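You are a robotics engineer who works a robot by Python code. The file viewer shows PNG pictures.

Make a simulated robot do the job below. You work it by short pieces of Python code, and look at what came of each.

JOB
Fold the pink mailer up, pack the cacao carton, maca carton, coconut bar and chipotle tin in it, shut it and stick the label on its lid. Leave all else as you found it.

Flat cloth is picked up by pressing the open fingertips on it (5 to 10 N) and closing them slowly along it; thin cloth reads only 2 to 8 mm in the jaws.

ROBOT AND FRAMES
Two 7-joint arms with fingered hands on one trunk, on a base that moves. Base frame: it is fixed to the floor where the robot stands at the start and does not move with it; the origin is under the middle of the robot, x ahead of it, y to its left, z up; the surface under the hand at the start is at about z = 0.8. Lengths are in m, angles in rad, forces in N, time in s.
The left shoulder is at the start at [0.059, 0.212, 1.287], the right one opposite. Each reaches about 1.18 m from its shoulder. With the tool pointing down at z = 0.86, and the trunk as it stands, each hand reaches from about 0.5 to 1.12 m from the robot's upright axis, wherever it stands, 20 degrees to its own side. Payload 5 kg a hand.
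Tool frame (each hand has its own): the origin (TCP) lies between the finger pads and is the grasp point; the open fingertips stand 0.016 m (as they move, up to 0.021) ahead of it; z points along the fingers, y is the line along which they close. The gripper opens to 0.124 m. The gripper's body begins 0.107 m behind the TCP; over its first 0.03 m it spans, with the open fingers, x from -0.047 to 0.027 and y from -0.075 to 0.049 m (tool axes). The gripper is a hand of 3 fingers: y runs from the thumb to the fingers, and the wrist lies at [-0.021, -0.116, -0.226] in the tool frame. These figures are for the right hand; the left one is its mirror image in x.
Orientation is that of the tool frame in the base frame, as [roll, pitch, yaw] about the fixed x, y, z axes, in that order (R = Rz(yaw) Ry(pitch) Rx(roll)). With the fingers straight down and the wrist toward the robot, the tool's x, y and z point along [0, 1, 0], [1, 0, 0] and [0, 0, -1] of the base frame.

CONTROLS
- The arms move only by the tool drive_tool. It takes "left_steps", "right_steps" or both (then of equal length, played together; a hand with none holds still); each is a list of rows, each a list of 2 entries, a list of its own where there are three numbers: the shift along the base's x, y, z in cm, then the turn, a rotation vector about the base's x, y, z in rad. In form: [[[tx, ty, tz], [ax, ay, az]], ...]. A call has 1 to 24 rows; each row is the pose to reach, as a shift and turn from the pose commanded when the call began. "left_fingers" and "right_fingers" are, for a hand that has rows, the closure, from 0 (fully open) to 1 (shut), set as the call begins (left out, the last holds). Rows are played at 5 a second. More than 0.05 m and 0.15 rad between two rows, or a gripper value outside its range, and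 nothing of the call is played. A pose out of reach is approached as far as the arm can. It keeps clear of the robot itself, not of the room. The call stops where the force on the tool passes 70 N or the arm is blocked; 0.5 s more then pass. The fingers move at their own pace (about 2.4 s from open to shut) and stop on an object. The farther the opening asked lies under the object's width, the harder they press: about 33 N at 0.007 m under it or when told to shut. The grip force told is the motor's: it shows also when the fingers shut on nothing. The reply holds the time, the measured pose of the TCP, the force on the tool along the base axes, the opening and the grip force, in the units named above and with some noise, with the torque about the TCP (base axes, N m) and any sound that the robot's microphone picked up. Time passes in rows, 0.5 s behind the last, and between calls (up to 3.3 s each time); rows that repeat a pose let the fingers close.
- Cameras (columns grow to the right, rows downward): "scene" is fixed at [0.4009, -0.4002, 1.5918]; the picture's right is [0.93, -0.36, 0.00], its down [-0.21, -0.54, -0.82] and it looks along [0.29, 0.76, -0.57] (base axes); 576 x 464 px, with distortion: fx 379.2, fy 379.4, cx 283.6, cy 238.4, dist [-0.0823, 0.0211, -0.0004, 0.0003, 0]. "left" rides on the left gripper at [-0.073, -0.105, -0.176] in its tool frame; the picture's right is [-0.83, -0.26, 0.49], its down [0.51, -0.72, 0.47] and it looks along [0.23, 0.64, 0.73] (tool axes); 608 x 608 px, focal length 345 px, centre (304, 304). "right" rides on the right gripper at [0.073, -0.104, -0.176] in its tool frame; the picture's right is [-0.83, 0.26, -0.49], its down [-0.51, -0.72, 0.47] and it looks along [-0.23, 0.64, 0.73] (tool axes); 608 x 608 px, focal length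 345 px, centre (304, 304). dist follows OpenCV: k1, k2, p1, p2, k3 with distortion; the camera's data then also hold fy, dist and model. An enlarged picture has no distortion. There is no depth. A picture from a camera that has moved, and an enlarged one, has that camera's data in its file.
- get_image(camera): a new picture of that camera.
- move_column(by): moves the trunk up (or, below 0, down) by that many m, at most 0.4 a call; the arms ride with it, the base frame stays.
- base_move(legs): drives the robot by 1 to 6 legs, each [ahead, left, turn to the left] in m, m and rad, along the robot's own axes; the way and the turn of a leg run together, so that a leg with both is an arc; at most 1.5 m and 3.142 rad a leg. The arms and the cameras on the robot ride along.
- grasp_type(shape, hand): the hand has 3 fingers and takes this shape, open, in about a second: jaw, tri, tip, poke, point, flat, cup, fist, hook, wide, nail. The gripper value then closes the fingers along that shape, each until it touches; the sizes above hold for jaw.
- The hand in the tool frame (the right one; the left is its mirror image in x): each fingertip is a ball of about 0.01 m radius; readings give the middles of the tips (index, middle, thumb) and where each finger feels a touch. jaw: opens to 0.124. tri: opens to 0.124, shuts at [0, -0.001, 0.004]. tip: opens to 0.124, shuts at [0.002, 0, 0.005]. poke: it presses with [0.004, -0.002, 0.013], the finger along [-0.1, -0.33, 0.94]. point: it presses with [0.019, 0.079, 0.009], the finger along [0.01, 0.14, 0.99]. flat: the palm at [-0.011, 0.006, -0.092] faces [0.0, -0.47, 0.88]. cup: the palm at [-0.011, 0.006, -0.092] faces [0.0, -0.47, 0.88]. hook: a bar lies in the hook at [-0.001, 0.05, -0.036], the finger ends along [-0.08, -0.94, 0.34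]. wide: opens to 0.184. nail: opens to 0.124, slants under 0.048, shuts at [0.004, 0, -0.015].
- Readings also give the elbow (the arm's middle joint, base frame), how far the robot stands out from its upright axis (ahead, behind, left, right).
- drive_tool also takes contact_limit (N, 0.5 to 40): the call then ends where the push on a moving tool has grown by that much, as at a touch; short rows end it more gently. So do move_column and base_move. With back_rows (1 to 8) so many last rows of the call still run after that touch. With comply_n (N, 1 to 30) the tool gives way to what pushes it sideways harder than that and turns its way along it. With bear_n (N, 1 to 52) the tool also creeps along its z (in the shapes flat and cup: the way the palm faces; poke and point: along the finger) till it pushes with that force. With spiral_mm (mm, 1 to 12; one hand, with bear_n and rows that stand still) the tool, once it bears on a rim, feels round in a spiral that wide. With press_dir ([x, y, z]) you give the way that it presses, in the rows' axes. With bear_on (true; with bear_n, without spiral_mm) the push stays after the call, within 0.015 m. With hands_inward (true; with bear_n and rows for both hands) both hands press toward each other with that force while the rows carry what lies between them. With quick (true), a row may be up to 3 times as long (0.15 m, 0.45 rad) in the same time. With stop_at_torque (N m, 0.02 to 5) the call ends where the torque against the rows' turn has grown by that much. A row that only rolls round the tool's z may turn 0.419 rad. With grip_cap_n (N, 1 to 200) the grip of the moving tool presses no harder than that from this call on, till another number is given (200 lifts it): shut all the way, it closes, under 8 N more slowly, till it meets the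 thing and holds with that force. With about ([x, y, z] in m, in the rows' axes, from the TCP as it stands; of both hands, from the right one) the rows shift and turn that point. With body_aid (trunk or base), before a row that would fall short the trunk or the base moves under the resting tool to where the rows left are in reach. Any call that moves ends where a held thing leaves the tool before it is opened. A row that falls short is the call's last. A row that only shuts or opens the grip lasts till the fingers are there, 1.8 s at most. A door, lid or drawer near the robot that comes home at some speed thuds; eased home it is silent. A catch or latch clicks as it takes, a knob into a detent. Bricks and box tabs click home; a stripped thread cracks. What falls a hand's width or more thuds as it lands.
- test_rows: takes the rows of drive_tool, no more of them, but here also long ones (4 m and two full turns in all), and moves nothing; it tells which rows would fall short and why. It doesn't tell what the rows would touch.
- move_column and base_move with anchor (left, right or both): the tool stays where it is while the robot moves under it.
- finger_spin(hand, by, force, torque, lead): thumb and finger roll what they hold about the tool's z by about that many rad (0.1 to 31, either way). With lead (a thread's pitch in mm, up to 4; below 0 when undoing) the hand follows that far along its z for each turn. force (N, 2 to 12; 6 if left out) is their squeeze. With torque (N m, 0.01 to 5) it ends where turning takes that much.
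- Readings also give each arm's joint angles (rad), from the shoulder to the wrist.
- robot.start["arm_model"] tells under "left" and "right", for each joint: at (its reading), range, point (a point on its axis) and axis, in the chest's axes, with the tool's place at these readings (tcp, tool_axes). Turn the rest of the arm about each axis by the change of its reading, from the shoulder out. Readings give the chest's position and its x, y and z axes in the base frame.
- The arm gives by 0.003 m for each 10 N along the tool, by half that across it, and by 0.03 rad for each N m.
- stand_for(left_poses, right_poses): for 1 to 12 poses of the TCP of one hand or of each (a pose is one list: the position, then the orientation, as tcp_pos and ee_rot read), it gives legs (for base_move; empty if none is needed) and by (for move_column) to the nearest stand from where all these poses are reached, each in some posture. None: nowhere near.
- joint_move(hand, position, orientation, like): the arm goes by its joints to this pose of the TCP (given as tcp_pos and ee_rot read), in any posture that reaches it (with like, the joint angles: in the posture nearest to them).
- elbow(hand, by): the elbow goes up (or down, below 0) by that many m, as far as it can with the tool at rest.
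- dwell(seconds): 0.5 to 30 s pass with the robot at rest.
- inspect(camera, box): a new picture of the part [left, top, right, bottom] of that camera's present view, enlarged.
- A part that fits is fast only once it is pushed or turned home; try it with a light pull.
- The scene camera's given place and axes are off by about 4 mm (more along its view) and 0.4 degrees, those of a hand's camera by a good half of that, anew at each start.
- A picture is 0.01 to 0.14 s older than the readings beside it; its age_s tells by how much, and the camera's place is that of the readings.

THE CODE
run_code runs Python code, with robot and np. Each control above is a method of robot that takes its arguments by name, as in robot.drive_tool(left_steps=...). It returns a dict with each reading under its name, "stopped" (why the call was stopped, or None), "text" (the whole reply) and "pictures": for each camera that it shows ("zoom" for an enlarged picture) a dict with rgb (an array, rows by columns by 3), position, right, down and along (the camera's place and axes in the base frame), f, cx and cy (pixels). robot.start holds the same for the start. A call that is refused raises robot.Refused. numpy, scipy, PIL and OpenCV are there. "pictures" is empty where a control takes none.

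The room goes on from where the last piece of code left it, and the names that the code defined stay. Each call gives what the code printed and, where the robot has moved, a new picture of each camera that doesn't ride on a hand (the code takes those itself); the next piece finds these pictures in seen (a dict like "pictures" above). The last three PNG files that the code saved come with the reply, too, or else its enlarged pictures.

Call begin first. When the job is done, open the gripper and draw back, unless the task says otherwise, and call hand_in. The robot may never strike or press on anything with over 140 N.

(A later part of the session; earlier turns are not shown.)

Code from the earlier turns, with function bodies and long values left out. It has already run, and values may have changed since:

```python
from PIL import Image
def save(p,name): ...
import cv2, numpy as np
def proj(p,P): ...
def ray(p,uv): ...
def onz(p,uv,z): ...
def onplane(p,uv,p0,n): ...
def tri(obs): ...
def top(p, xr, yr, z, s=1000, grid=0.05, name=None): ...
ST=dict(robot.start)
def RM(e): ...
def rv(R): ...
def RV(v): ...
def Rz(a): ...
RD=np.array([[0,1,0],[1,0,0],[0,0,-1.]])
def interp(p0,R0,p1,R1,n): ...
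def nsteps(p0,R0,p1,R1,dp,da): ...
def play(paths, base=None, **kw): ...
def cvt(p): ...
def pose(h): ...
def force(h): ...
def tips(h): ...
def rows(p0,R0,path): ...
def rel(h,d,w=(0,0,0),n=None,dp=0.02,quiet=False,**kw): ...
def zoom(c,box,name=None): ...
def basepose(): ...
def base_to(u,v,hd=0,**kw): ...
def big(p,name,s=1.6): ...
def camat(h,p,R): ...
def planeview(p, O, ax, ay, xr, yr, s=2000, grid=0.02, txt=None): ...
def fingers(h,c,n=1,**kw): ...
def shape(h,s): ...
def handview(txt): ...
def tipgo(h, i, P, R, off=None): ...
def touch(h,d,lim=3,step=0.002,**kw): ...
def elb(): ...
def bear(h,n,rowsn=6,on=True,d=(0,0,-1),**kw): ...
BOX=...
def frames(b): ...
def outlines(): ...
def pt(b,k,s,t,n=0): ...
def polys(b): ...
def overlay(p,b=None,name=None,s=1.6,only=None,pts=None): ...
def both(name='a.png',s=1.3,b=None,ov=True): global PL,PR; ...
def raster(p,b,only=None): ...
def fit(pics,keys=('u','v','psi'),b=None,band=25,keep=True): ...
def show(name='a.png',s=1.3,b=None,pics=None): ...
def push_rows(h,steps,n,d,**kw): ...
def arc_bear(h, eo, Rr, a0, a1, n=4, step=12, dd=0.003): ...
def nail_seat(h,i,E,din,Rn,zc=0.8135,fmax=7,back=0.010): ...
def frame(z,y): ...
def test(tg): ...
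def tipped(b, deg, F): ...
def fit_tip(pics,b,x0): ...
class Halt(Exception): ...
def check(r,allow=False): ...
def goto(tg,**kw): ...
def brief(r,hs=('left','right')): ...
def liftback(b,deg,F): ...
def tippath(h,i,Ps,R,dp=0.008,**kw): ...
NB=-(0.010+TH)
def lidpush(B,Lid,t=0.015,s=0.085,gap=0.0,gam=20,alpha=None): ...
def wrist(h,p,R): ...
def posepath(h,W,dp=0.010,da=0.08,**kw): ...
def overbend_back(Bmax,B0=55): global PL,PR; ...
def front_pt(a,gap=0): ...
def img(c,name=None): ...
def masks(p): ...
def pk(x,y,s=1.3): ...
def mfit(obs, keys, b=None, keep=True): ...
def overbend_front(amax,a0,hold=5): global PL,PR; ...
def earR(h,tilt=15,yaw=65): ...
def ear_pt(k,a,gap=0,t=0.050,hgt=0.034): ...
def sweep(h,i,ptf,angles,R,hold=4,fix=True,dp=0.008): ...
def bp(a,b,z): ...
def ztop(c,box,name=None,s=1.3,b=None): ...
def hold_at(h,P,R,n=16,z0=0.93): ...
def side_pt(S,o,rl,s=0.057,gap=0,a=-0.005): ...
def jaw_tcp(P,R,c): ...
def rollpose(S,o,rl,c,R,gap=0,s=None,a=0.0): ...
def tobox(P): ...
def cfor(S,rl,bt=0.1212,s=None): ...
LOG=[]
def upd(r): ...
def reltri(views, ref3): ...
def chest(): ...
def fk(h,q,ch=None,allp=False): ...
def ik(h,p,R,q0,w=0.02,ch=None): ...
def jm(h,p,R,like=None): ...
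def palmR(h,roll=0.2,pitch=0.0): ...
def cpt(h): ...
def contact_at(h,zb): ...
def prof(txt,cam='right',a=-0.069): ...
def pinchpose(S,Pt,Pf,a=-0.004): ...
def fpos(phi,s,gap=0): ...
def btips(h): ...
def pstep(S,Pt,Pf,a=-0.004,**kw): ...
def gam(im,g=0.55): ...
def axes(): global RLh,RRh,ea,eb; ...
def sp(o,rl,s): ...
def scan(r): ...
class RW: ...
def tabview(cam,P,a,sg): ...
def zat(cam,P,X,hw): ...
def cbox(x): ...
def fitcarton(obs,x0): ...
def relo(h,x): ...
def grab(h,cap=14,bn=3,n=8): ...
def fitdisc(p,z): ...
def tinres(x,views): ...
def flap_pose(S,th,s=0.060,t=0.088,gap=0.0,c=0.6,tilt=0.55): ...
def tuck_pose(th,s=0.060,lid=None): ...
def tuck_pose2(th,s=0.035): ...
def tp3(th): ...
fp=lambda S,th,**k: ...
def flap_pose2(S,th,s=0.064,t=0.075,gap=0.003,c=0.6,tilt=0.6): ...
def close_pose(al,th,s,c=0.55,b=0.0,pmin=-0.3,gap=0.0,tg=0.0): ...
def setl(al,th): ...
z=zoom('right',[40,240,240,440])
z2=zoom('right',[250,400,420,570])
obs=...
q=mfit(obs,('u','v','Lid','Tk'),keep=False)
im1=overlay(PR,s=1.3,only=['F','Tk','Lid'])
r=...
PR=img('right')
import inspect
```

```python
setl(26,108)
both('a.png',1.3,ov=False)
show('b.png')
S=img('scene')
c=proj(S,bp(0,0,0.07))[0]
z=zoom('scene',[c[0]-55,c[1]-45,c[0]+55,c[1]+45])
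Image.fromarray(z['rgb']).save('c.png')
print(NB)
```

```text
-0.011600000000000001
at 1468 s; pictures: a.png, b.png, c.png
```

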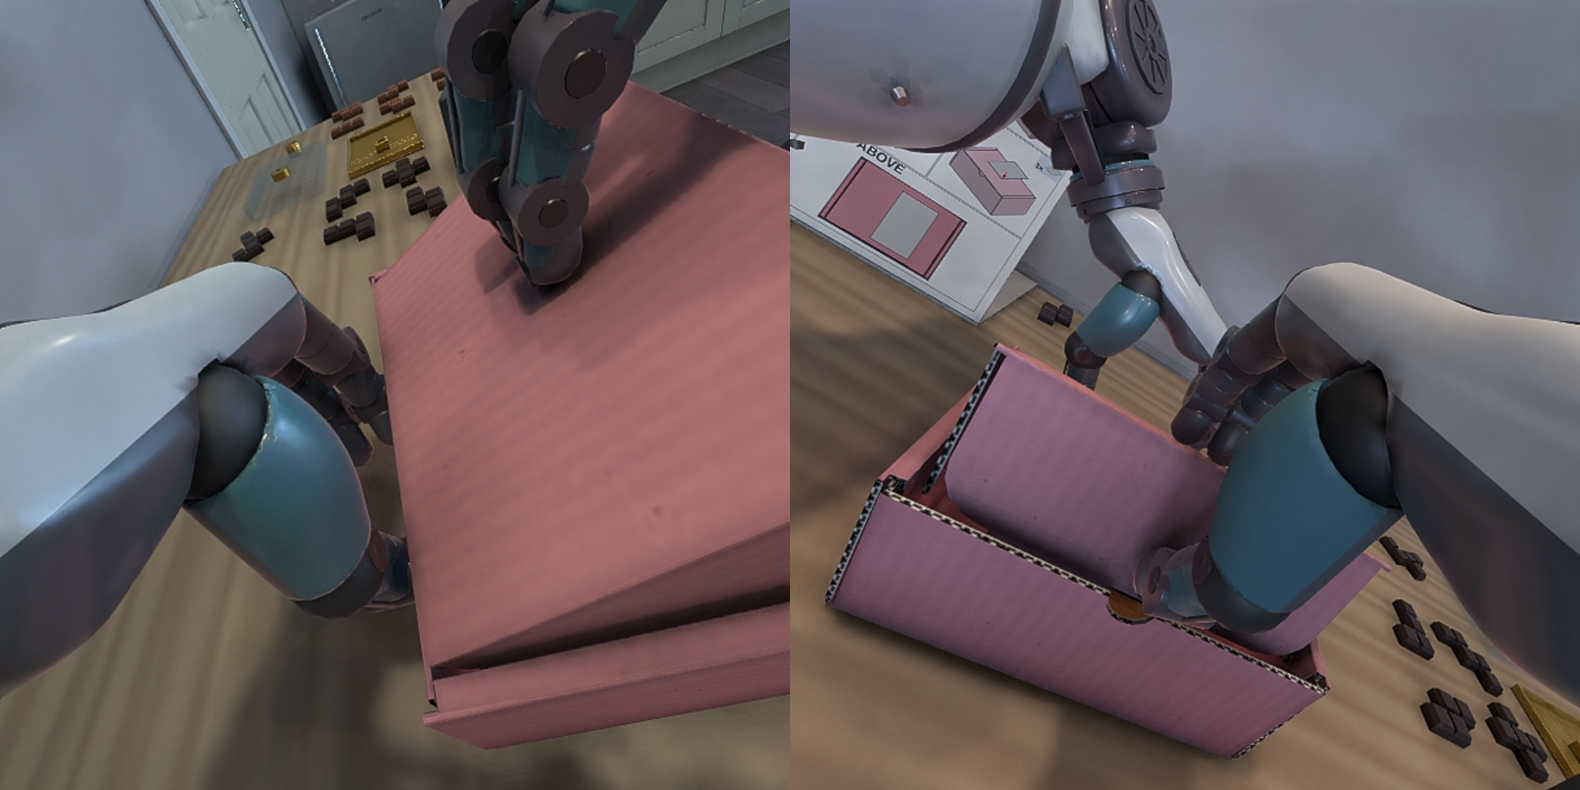

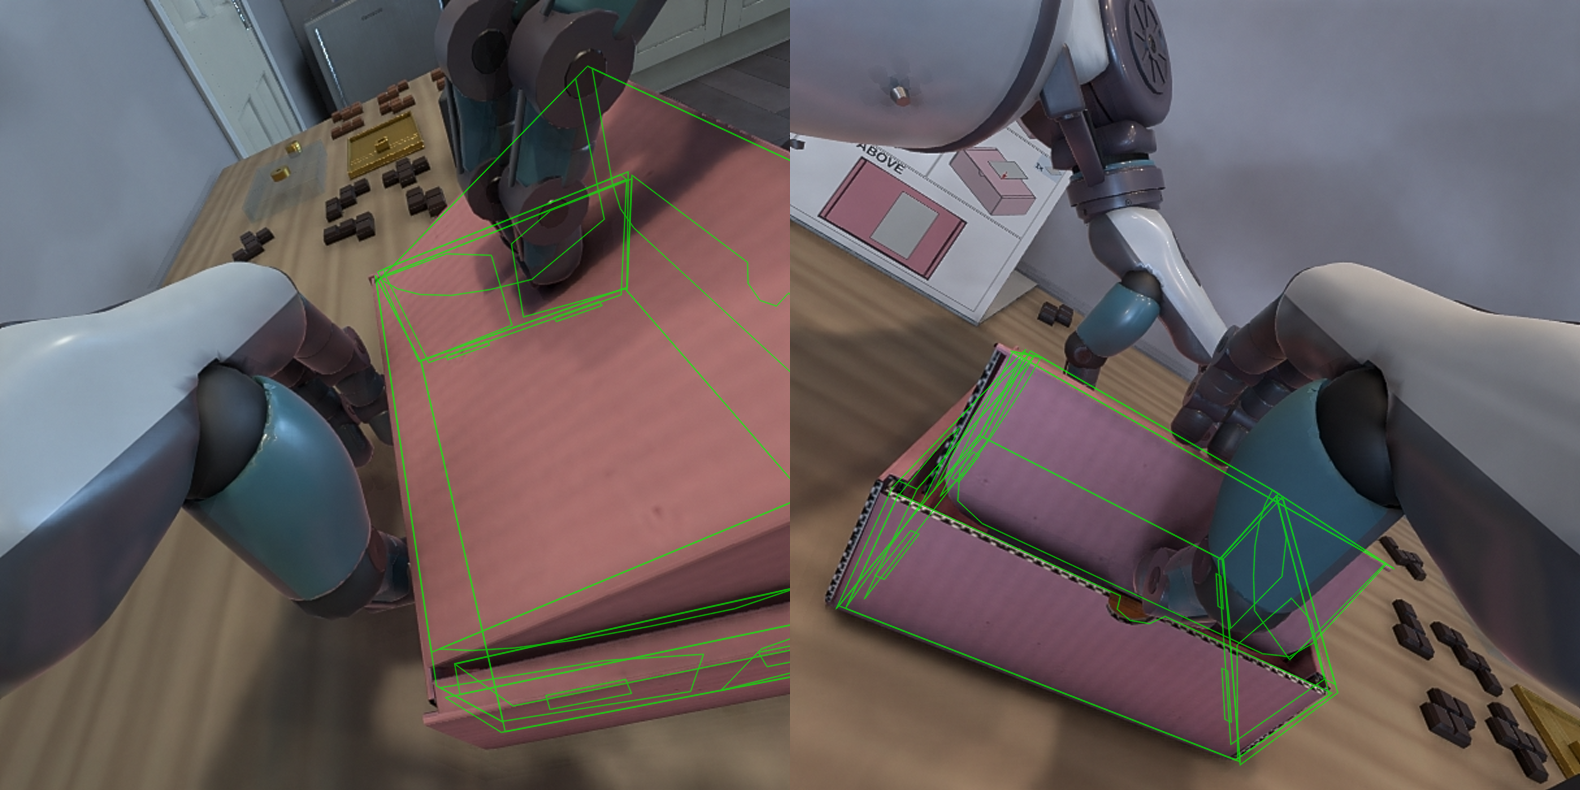

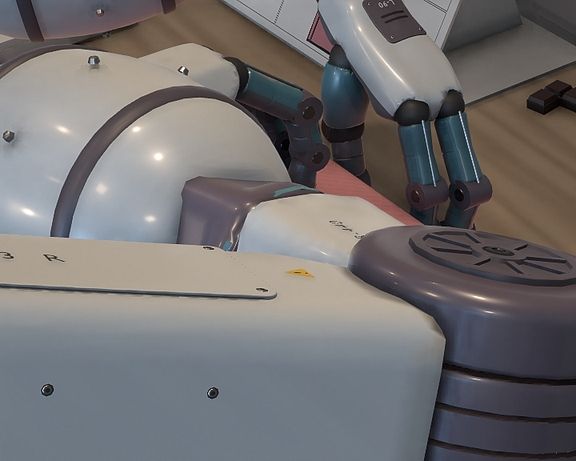

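```python
p,R=close_pose(23,110,0.043)
print(p, tobox(p+R@np.array([0,-(0.072-0.061*0.55),0.003])), tobox(p+R@np.array([0,(0.0715-0.061*0.55),0.004])))
print({k:ST[k] for k in ST if 'touch' in k or 'feel' in k})
posepath('right',[(p,R)],dp=0.002,da=0.03,contact_limit=6)
print(btips('right'),force('right'),force('left'))
print(ST['text'][-900:] if 'text' in ST else '')
setl(22,106)
both('a.png',1.3,ov=False); show('b.png')
```

```text
[0.7628 0.4683 0.9107] [-0.0669  0.      0.0899] [ 0.003  -0.      0.1207]
{'right_touch': [None, None, [0.0002, -0.0311, 0.008]], 'left_touch': [None, None, [-0.0087, -0.0371, 0.0046]]}
t=1469.5
  right p [0.7631 0.467  0.9115] z [ 0.42  0.01 -0.91] y [0.9  0.03 0.42] F [-2.5  0.8  2.6] w 0.0565 gf 0.1
  + right_touch: [[0.0079, 0.0316, 0.0095], [-0.0201, 0.0343, 0.0138], [0.001, -0.0311, 0.0101]]
[[0.003, 0.0069, 0.1211], [0.0032, -0.017, 0.1213], [-0.0674, -0.0005, 0.0888]] [-2.4864  0.7602  2.6   ] [ 1.1104 -0.1303 -0.6   ]
, 1.618, -1.436, -1.011]
left_elbow: [0.2622, 0.8796, 1.0223]
right_tcp_pos: [0.5932, 0.6697, 0.9115]
right_ee_rot: [2.703, 0.002, 1.898]
right_wrist_force: [-2.6, 0.0, 2.6]
right_wrist_torque: [0.0, -0.08, 0.04]
right_grip_width: 0.0565
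right_grasp_force: 0.1
right_shape: jaw
right_fingertips: [[0.008, 0.0375, 0.0047], [-0.0159, 0.0377, 0.0046], [0.001, -0.0399, 0.004]]
right_touch: [[0.0079, 0.0316, 0.0095], [-0.0201, 0.0343, 0.0138], [0.001, -0.0311, 0.0101]]
right_joint angles: [1.625, 0.298, -1.726, 2.021, 0.084, -1.681, 1.717]
right_elbow: [0.5928, 0.1862, 1.1132]
right joints allow a turn about the tool's z of: [0.524, -1.92]
trunk travel left (down, up): [-0.472, 0.091]
robot x, y, heading: [0.0206, 0.3365, 0.302]
stands out: [0.864, 0.26, 0.539, 0.391]
chest position: [0.0613, 0.3519, 1.2898]
chest axes: [[0.8775, 0.273, -0.3943], [-0.2971, 0.9548, 0.0], [0.3764, 0.1172, 0.919]]
at 1470 s; pictures: scene, a.png, b.png
```

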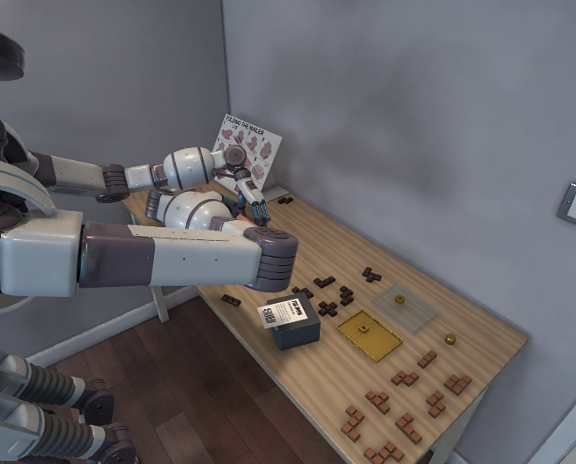

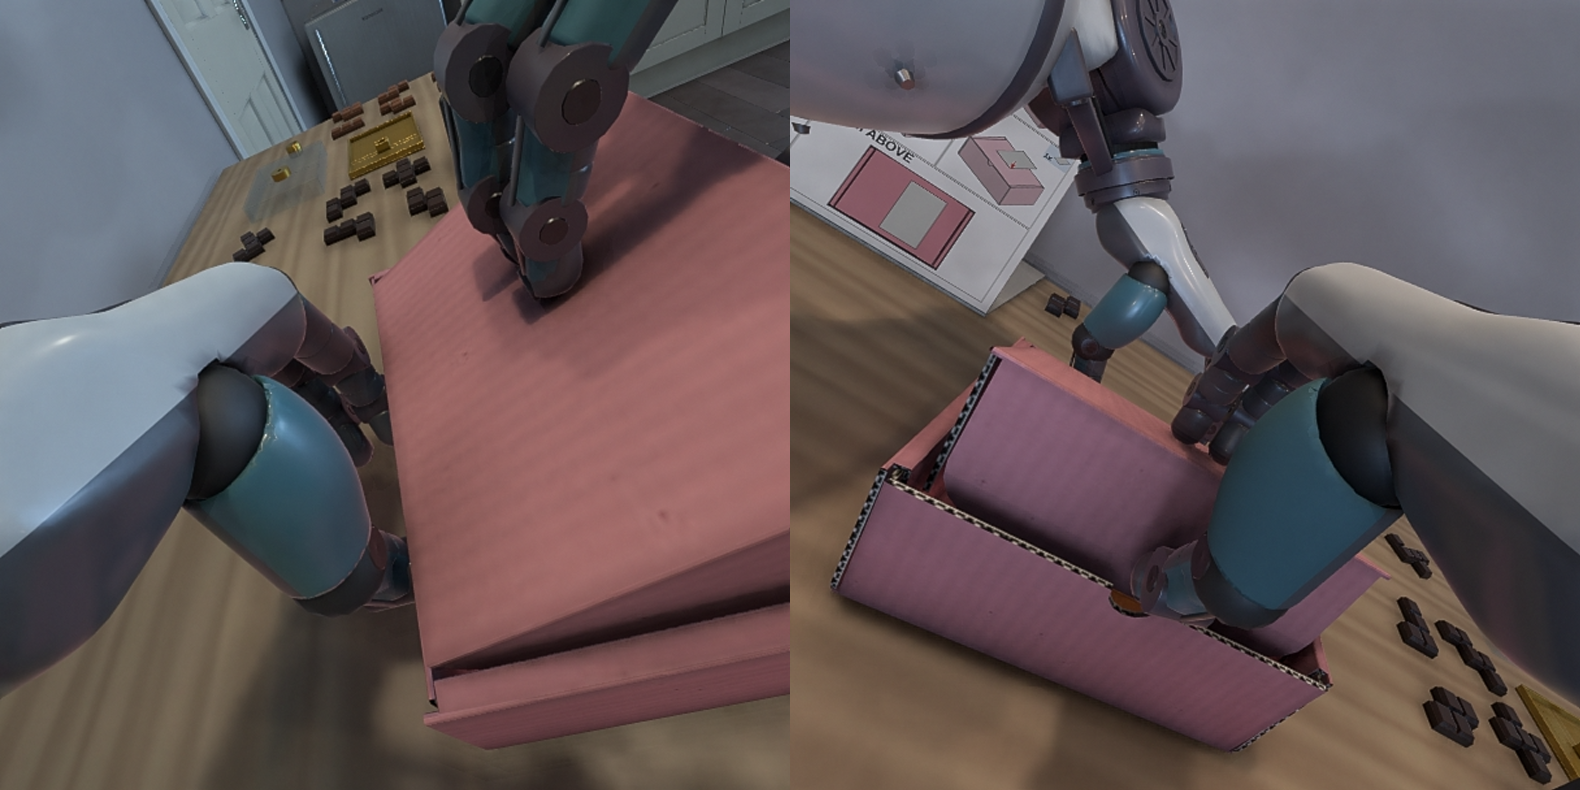

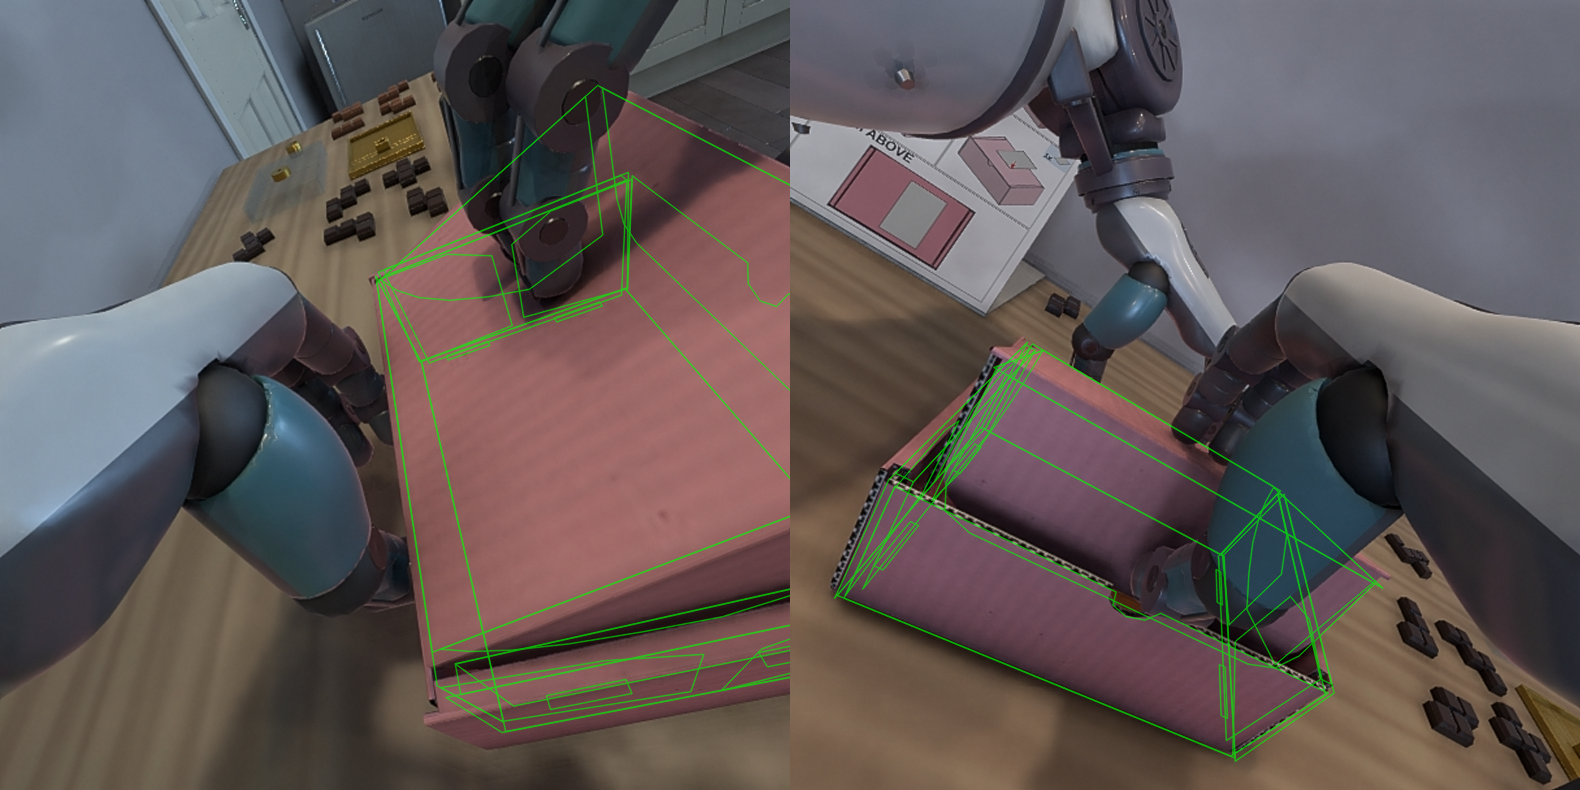

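```python
def lidpose(al,pitch,t=0.083,b=-0.005,c=0.55):
    bb=dict(BOX,Lid=180-al-BOX['B']); P=pt(bb,'Lid',t,b,NB); R=Rz(BOX['psi'])@RV([0,-pitch,0])@RD
    return P-R@np.array([-0.004,(0.0715-0.061*c),0.0047]),R
print(lidpose(23,0.43)[0],pose('right')[0])
W=[lidpose(22,0.35),lidpose(20.5,0.25),lidpose(19,0.12),lidpose(17,0.0)]
for p,R in W: print(tobox(p+R@np.array([0,-0.0399,0.004])))
print(test({'right':W+[lidpose(8,-0.12),lidpose(-2,-0.15)]}))
posepath('right',W,dp=0.003,da=0.03,contact_limit=8)
print(btips('right'),force('right'),force('left'),ST['right_touch'])
setl(17,98)
both('a.png',1.3,ov=False); show('b.png')
```

```text
[0.7626 0.4673 0.9116] [0.7631 0.467  0.9115]
[-0.0711 -0.001   0.0937]
[-0.0744 -0.001   0.0993]
[-0.0772 -0.001   0.1073]
[-0.0789 -0.001   0.114 ]
every row is in reach
right fingertips at the last pose, as now bent (base frame): [[0.613, 0.685, 0.887], [0.622, 0.663, 0.887], [0.544, 0.655, 0.9]]
{'stopped': None, 'text': 'every row is in reach\nright fingertips at the last pose, as now bent (base frame): [[0.613, 0.685, 0.887], [0.622, 0.663, 0.887], [0.544, 0.655, 0.9]]', 'every row is in reach': '', 'right fingertips at the last pose, as now bent (base frame)': [[0.613, 0.685, 0.887], [0.622, 0.663, 0.887], [0.544, 0.655, 0.9]], 'pictures': {}}
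t=1473.2
  right p [0.7571 0.4679 0.9182] z [-0. -0. -1.] y [ 1.    0.02 -0.  ] F [-0.3 -0.9  1.8] w 0.0559 gf 0.1
  + right_touch: [None, [-0.0119, 0.0337, 0.016], None]
[[-0.0003, 0.0075, 0.1115], [-0.0019, -0.0169, 0.1107], [-0.0782, -0.0002, 0.1133]] [-0.2631 -0.8607  1.8   ] [ 0.5659  0.1407 -0.5   ] [None, [-0.0119, 0.0337, 0.016], None]
at 1473 s; pictures: scene, a.png, b.png
```

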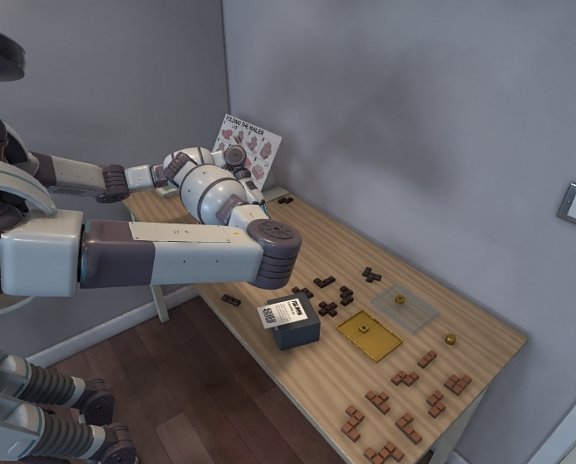

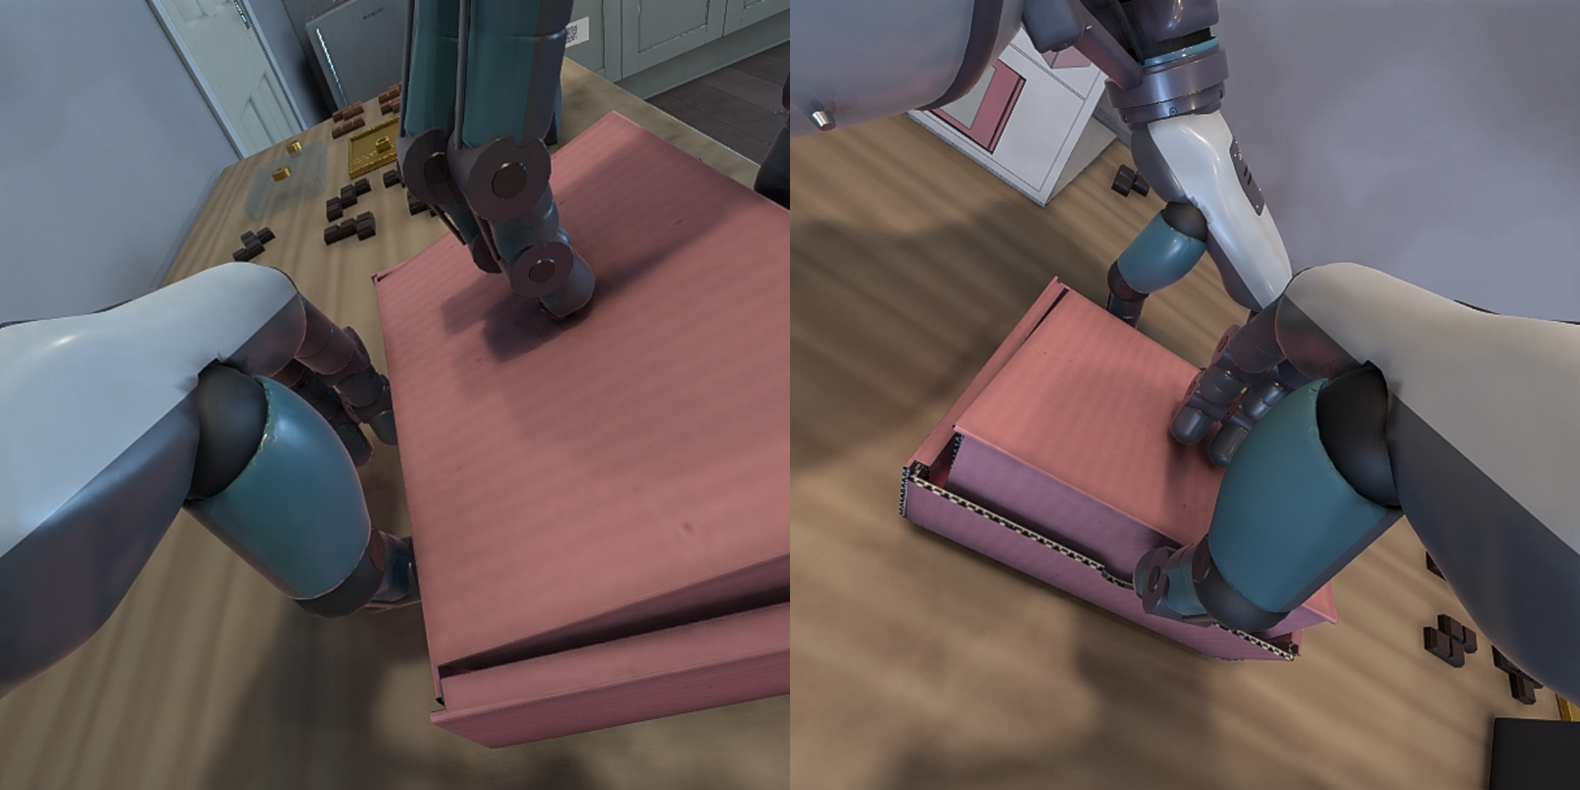

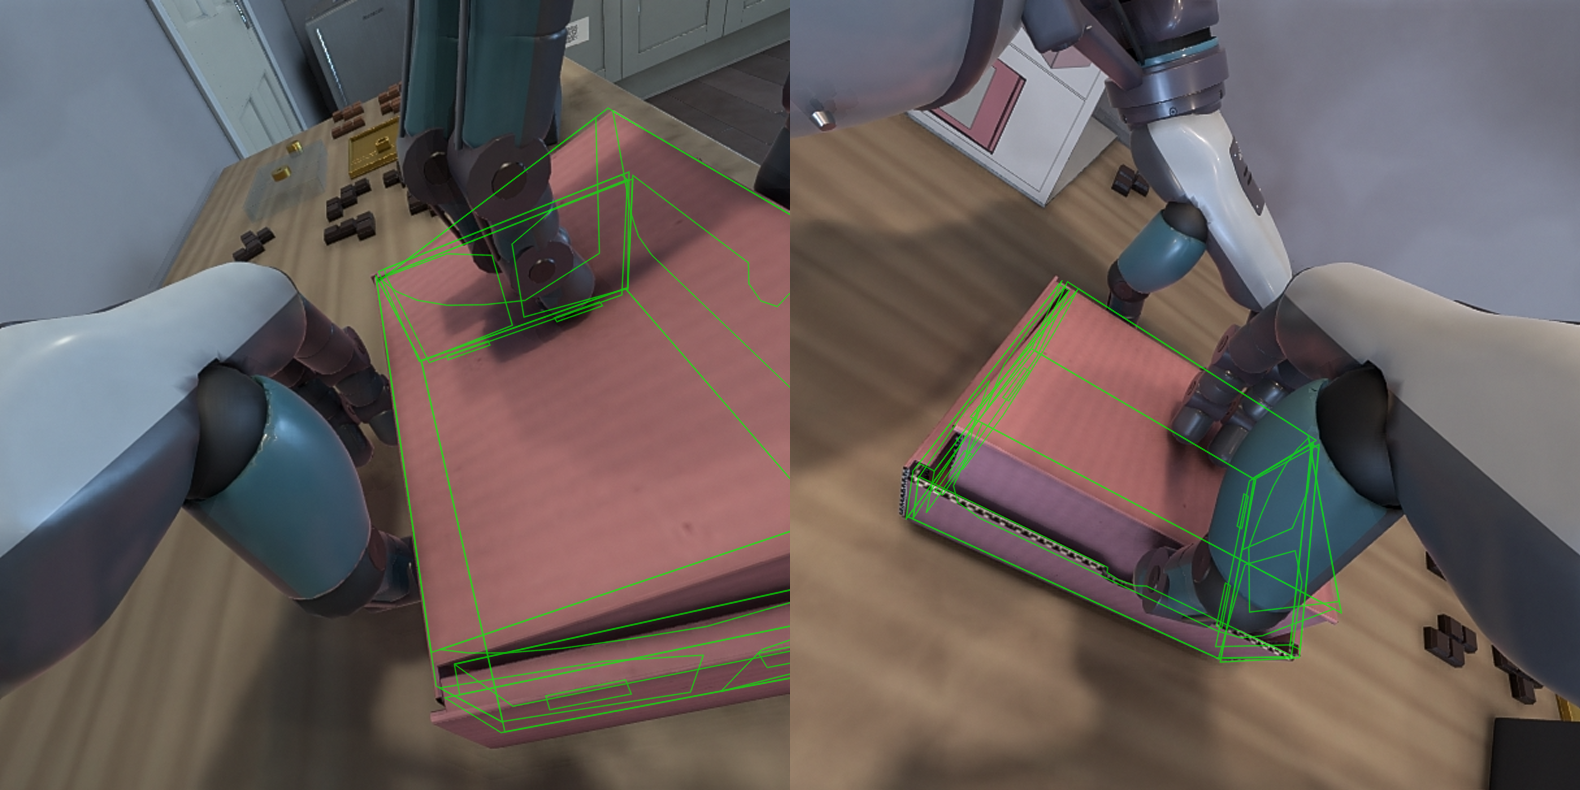

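```python
for al,pi in ((12,-0.08),(7,-0.12),(3,-0.14),(0.5,-0.15)):
    r=posepath('right',[lidpose(al,pi)],dp=0.002,da=0.03,contact_limit=8)
    print(al,btips('right'),force('right'),force('left'),r['stopped'])
    if r['stopped']: break
setl(0.5,88)
both('a.png',1.3,ov=False); show('b.png')
```

```text
t=1474.2
  right p [0.7558 0.4677 0.9177] z [-0.08 -0.   -1.  ] y [ 1.    0.03 -0.08] F [ 0.2 -0.6  2.7] w 0.0561 gf 0.0
  + right_touch: [None, [-0.0104, 0.036, 0.0172], None]
12 [[-0.0021, 0.0074, 0.1081], [-0.0017, -0.0165, 0.1074], [-0.0796, -0.0005, 0.1158]] [ 0.2363 -0.5951  2.7   ] [ 0.1462  0.4782 -0.9   ] None
t=1475.4
  right p [0.7527 0.4666 0.9111] z [-0.12 -0.   -0.99] y [ 0.99  0.03 -0.12] F [ 2.  -0.3  1.9] w 0.0567 gf 0.0
  + right_touch: [[0.0144, 0.0397, 0.0158], None, None]
7 [[-0.0055, 0.0066, 0.0999], [-0.0073, -0.0171, 0.1005], [-0.0827, -0.0015, 0.1108]] [ 2.0003 -0.2979  1.9   ] [-0.2126 -0.3533  1.1   ] None
t=1476.4
  right p [0.7516 0.4659 0.9055] z [-0.15 -0.   -0.99] y [ 0.99  0.02 -0.15] F [0.3 0.  0.2] w 0.0549 gf 0.0
  + right_touch: [[0.0138, 0.0387, 0.0165], None, None]
3 [[-0.0092, 0.006, 0.0933], [-0.0089, -0.0181, 0.0939], [-0.0838, -0.0018, 0.1063]] [0.3161 0.0079 0.2   ] [-0.332   0.6243 -0.3   ] None
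t=1477.3
  right p [0.7518 0.4669 0.903 ] z [-0.15 -0.   -0.99] y [ 0.99  0.02 -0.15] F [-0.3 -0.9  1.6] w 0.0561 gf 0.1
  + right_touch: [[0.0143, 0.0389, 0.016], None, None]
0.5 [[-0.0089, 0.0062, 0.0902], [-0.0086, -0.0171, 0.0914], [-0.0835, -0.0009, 0.1038]] [-0.2631 -0.8607  1.6   ] [-0.9191  0.0719  0.3   ] None
at 1477 s; pictures: scene, a.png, b.png
```

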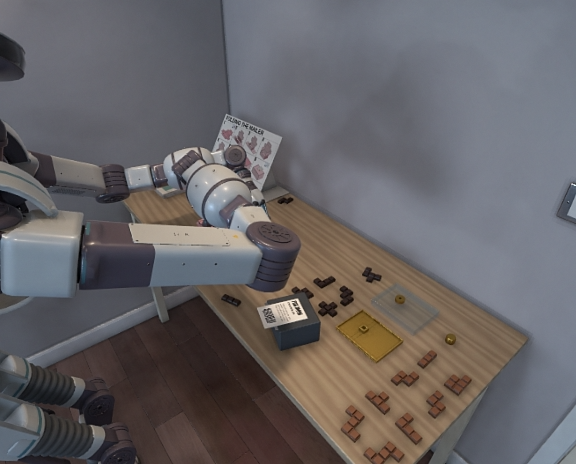

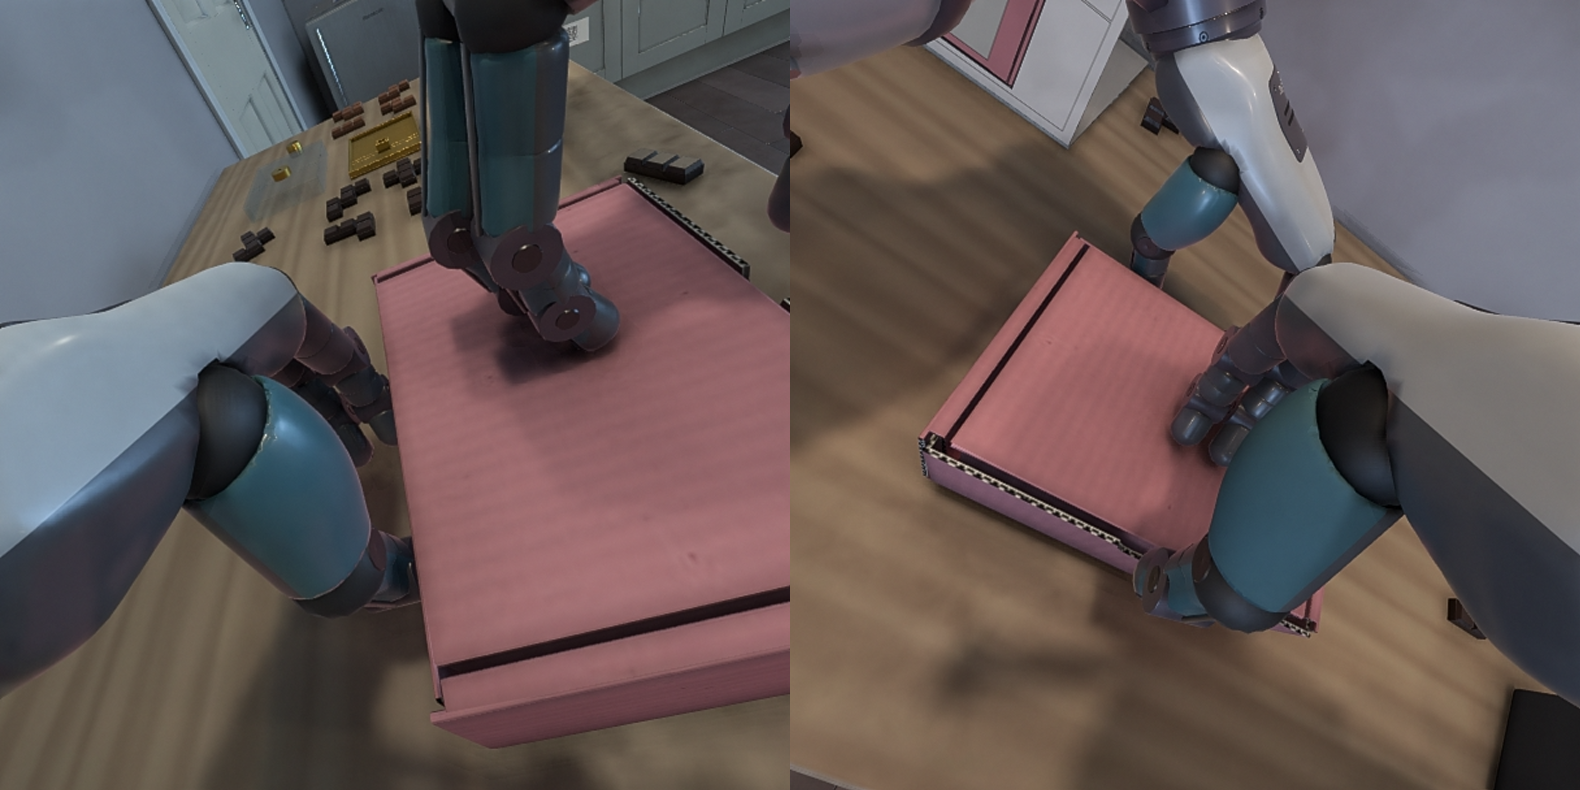

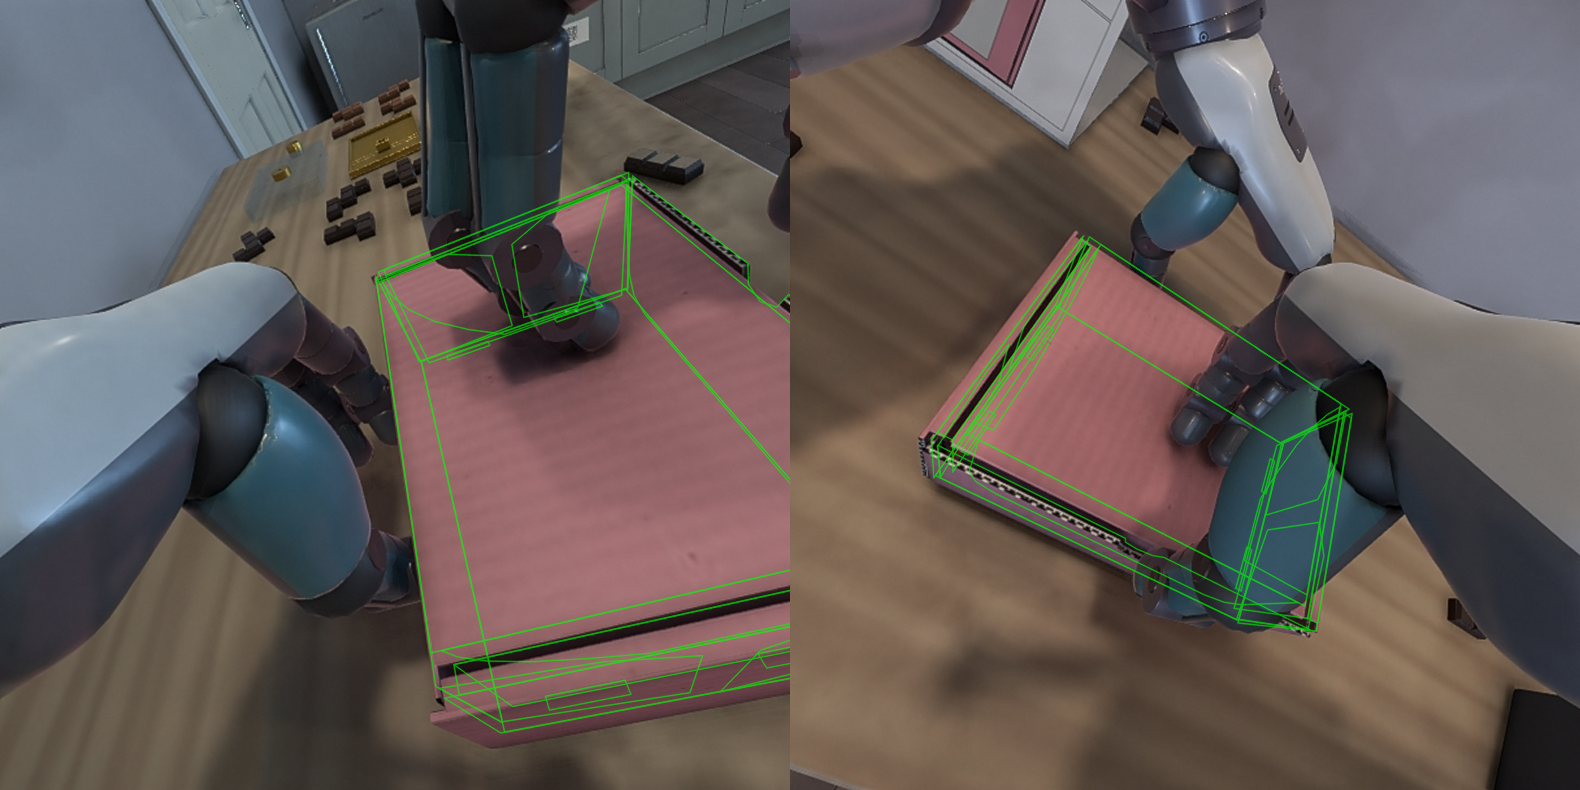

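```python
for i in range(3):
    r=rel('right',[0,0,-0.0013],n=2,contact_limit=3,quiet=True)
    r2=upd(robot.dwell(seconds=0.6))
    print(btips('right'),force('right'),r['stopped'],LOG[-1:] )
    if r['stopped'] or force('right')[2]>4: break
upd(robot.dwell(seconds=5)); print(force('right'))
both('a.png',1.3,ov=False)
```

```text
[[-0.0076, 0.0075, 0.0875], [-0.0091, -0.0172, 0.0883], [-0.084, -0.001, 0.1007]] [-0.0932 -1.3309 -0.7   ] None ['heard: click, click']
[[-0.0088, 0.0085, 0.0881], [-0.0097, -0.0158, 0.0896], [-0.0846, 0.0004, 0.1018]] [1.1317 0.2814 3.1   ] None ['heard: click, click']
[[-0.0095, 0.0089, 0.0873], [-0.0097, -0.016, 0.089], [-0.0847, 0.0002, 0.1012]] [-1.5118 -1.5246  2.9   ] None ['heard: click, click']
[-1.3894 -0.0981  4.3   ]
at 1487 s; pictures: scene, a.png
```

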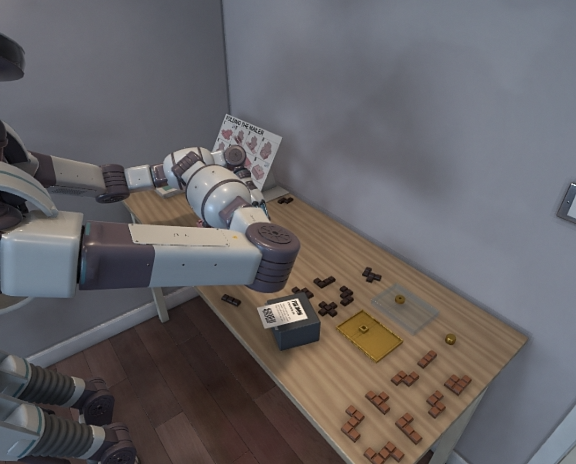

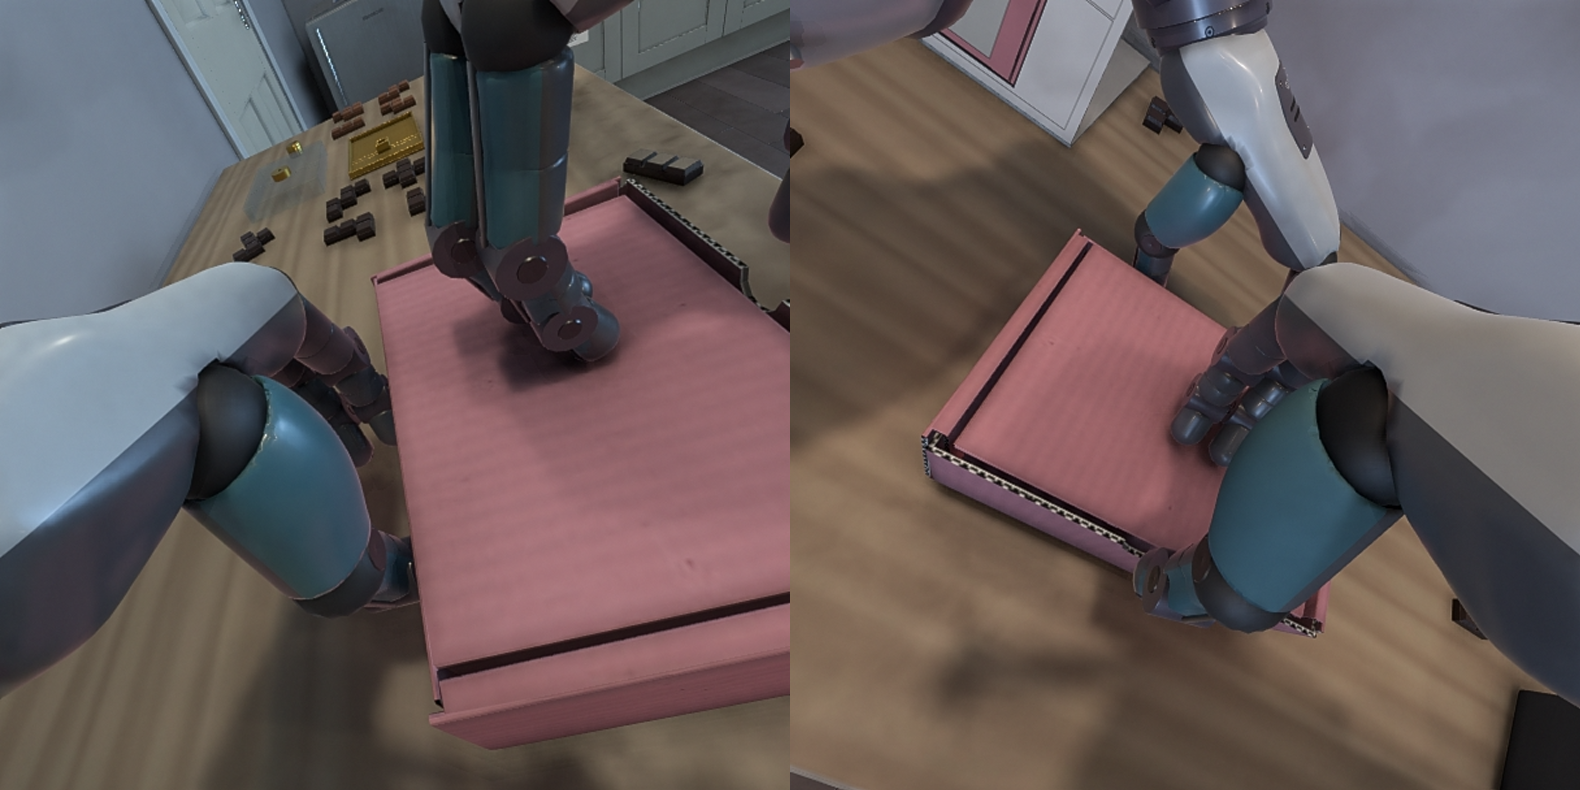

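```python
print(LOG)
rel('right',[0,0,0.012],n=8); print(ST['right_touch'])
rel('right',[-0.02,0,0.04],n=6)
upd(robot.dwell(seconds=3))
setl(0,88)
both('a.png',1.3,ov=False); show('b.png')
```

```text
['heard: click, click', 'heard: click, click']
t=1488.7
  right p [0.7514 0.4681 0.9115] z [-0.15 -0.   -0.99] y [ 0.99  0.02 -0.15] F [ 1.2  0.7 -1. ] w 0.0564 gf 0.0
[[0.0141, 0.0399, 0.0156], None, None]
t=1490.3
  right p [0.7325 0.4668 0.9504] z [-0.15 -0.   -0.99] y [ 0.99  0.02 -0.15] F [-1.   0.2 -0.3] w 0.0564 gf 0.1
at 1493 s; pictures: scene, a.png, b.png
```

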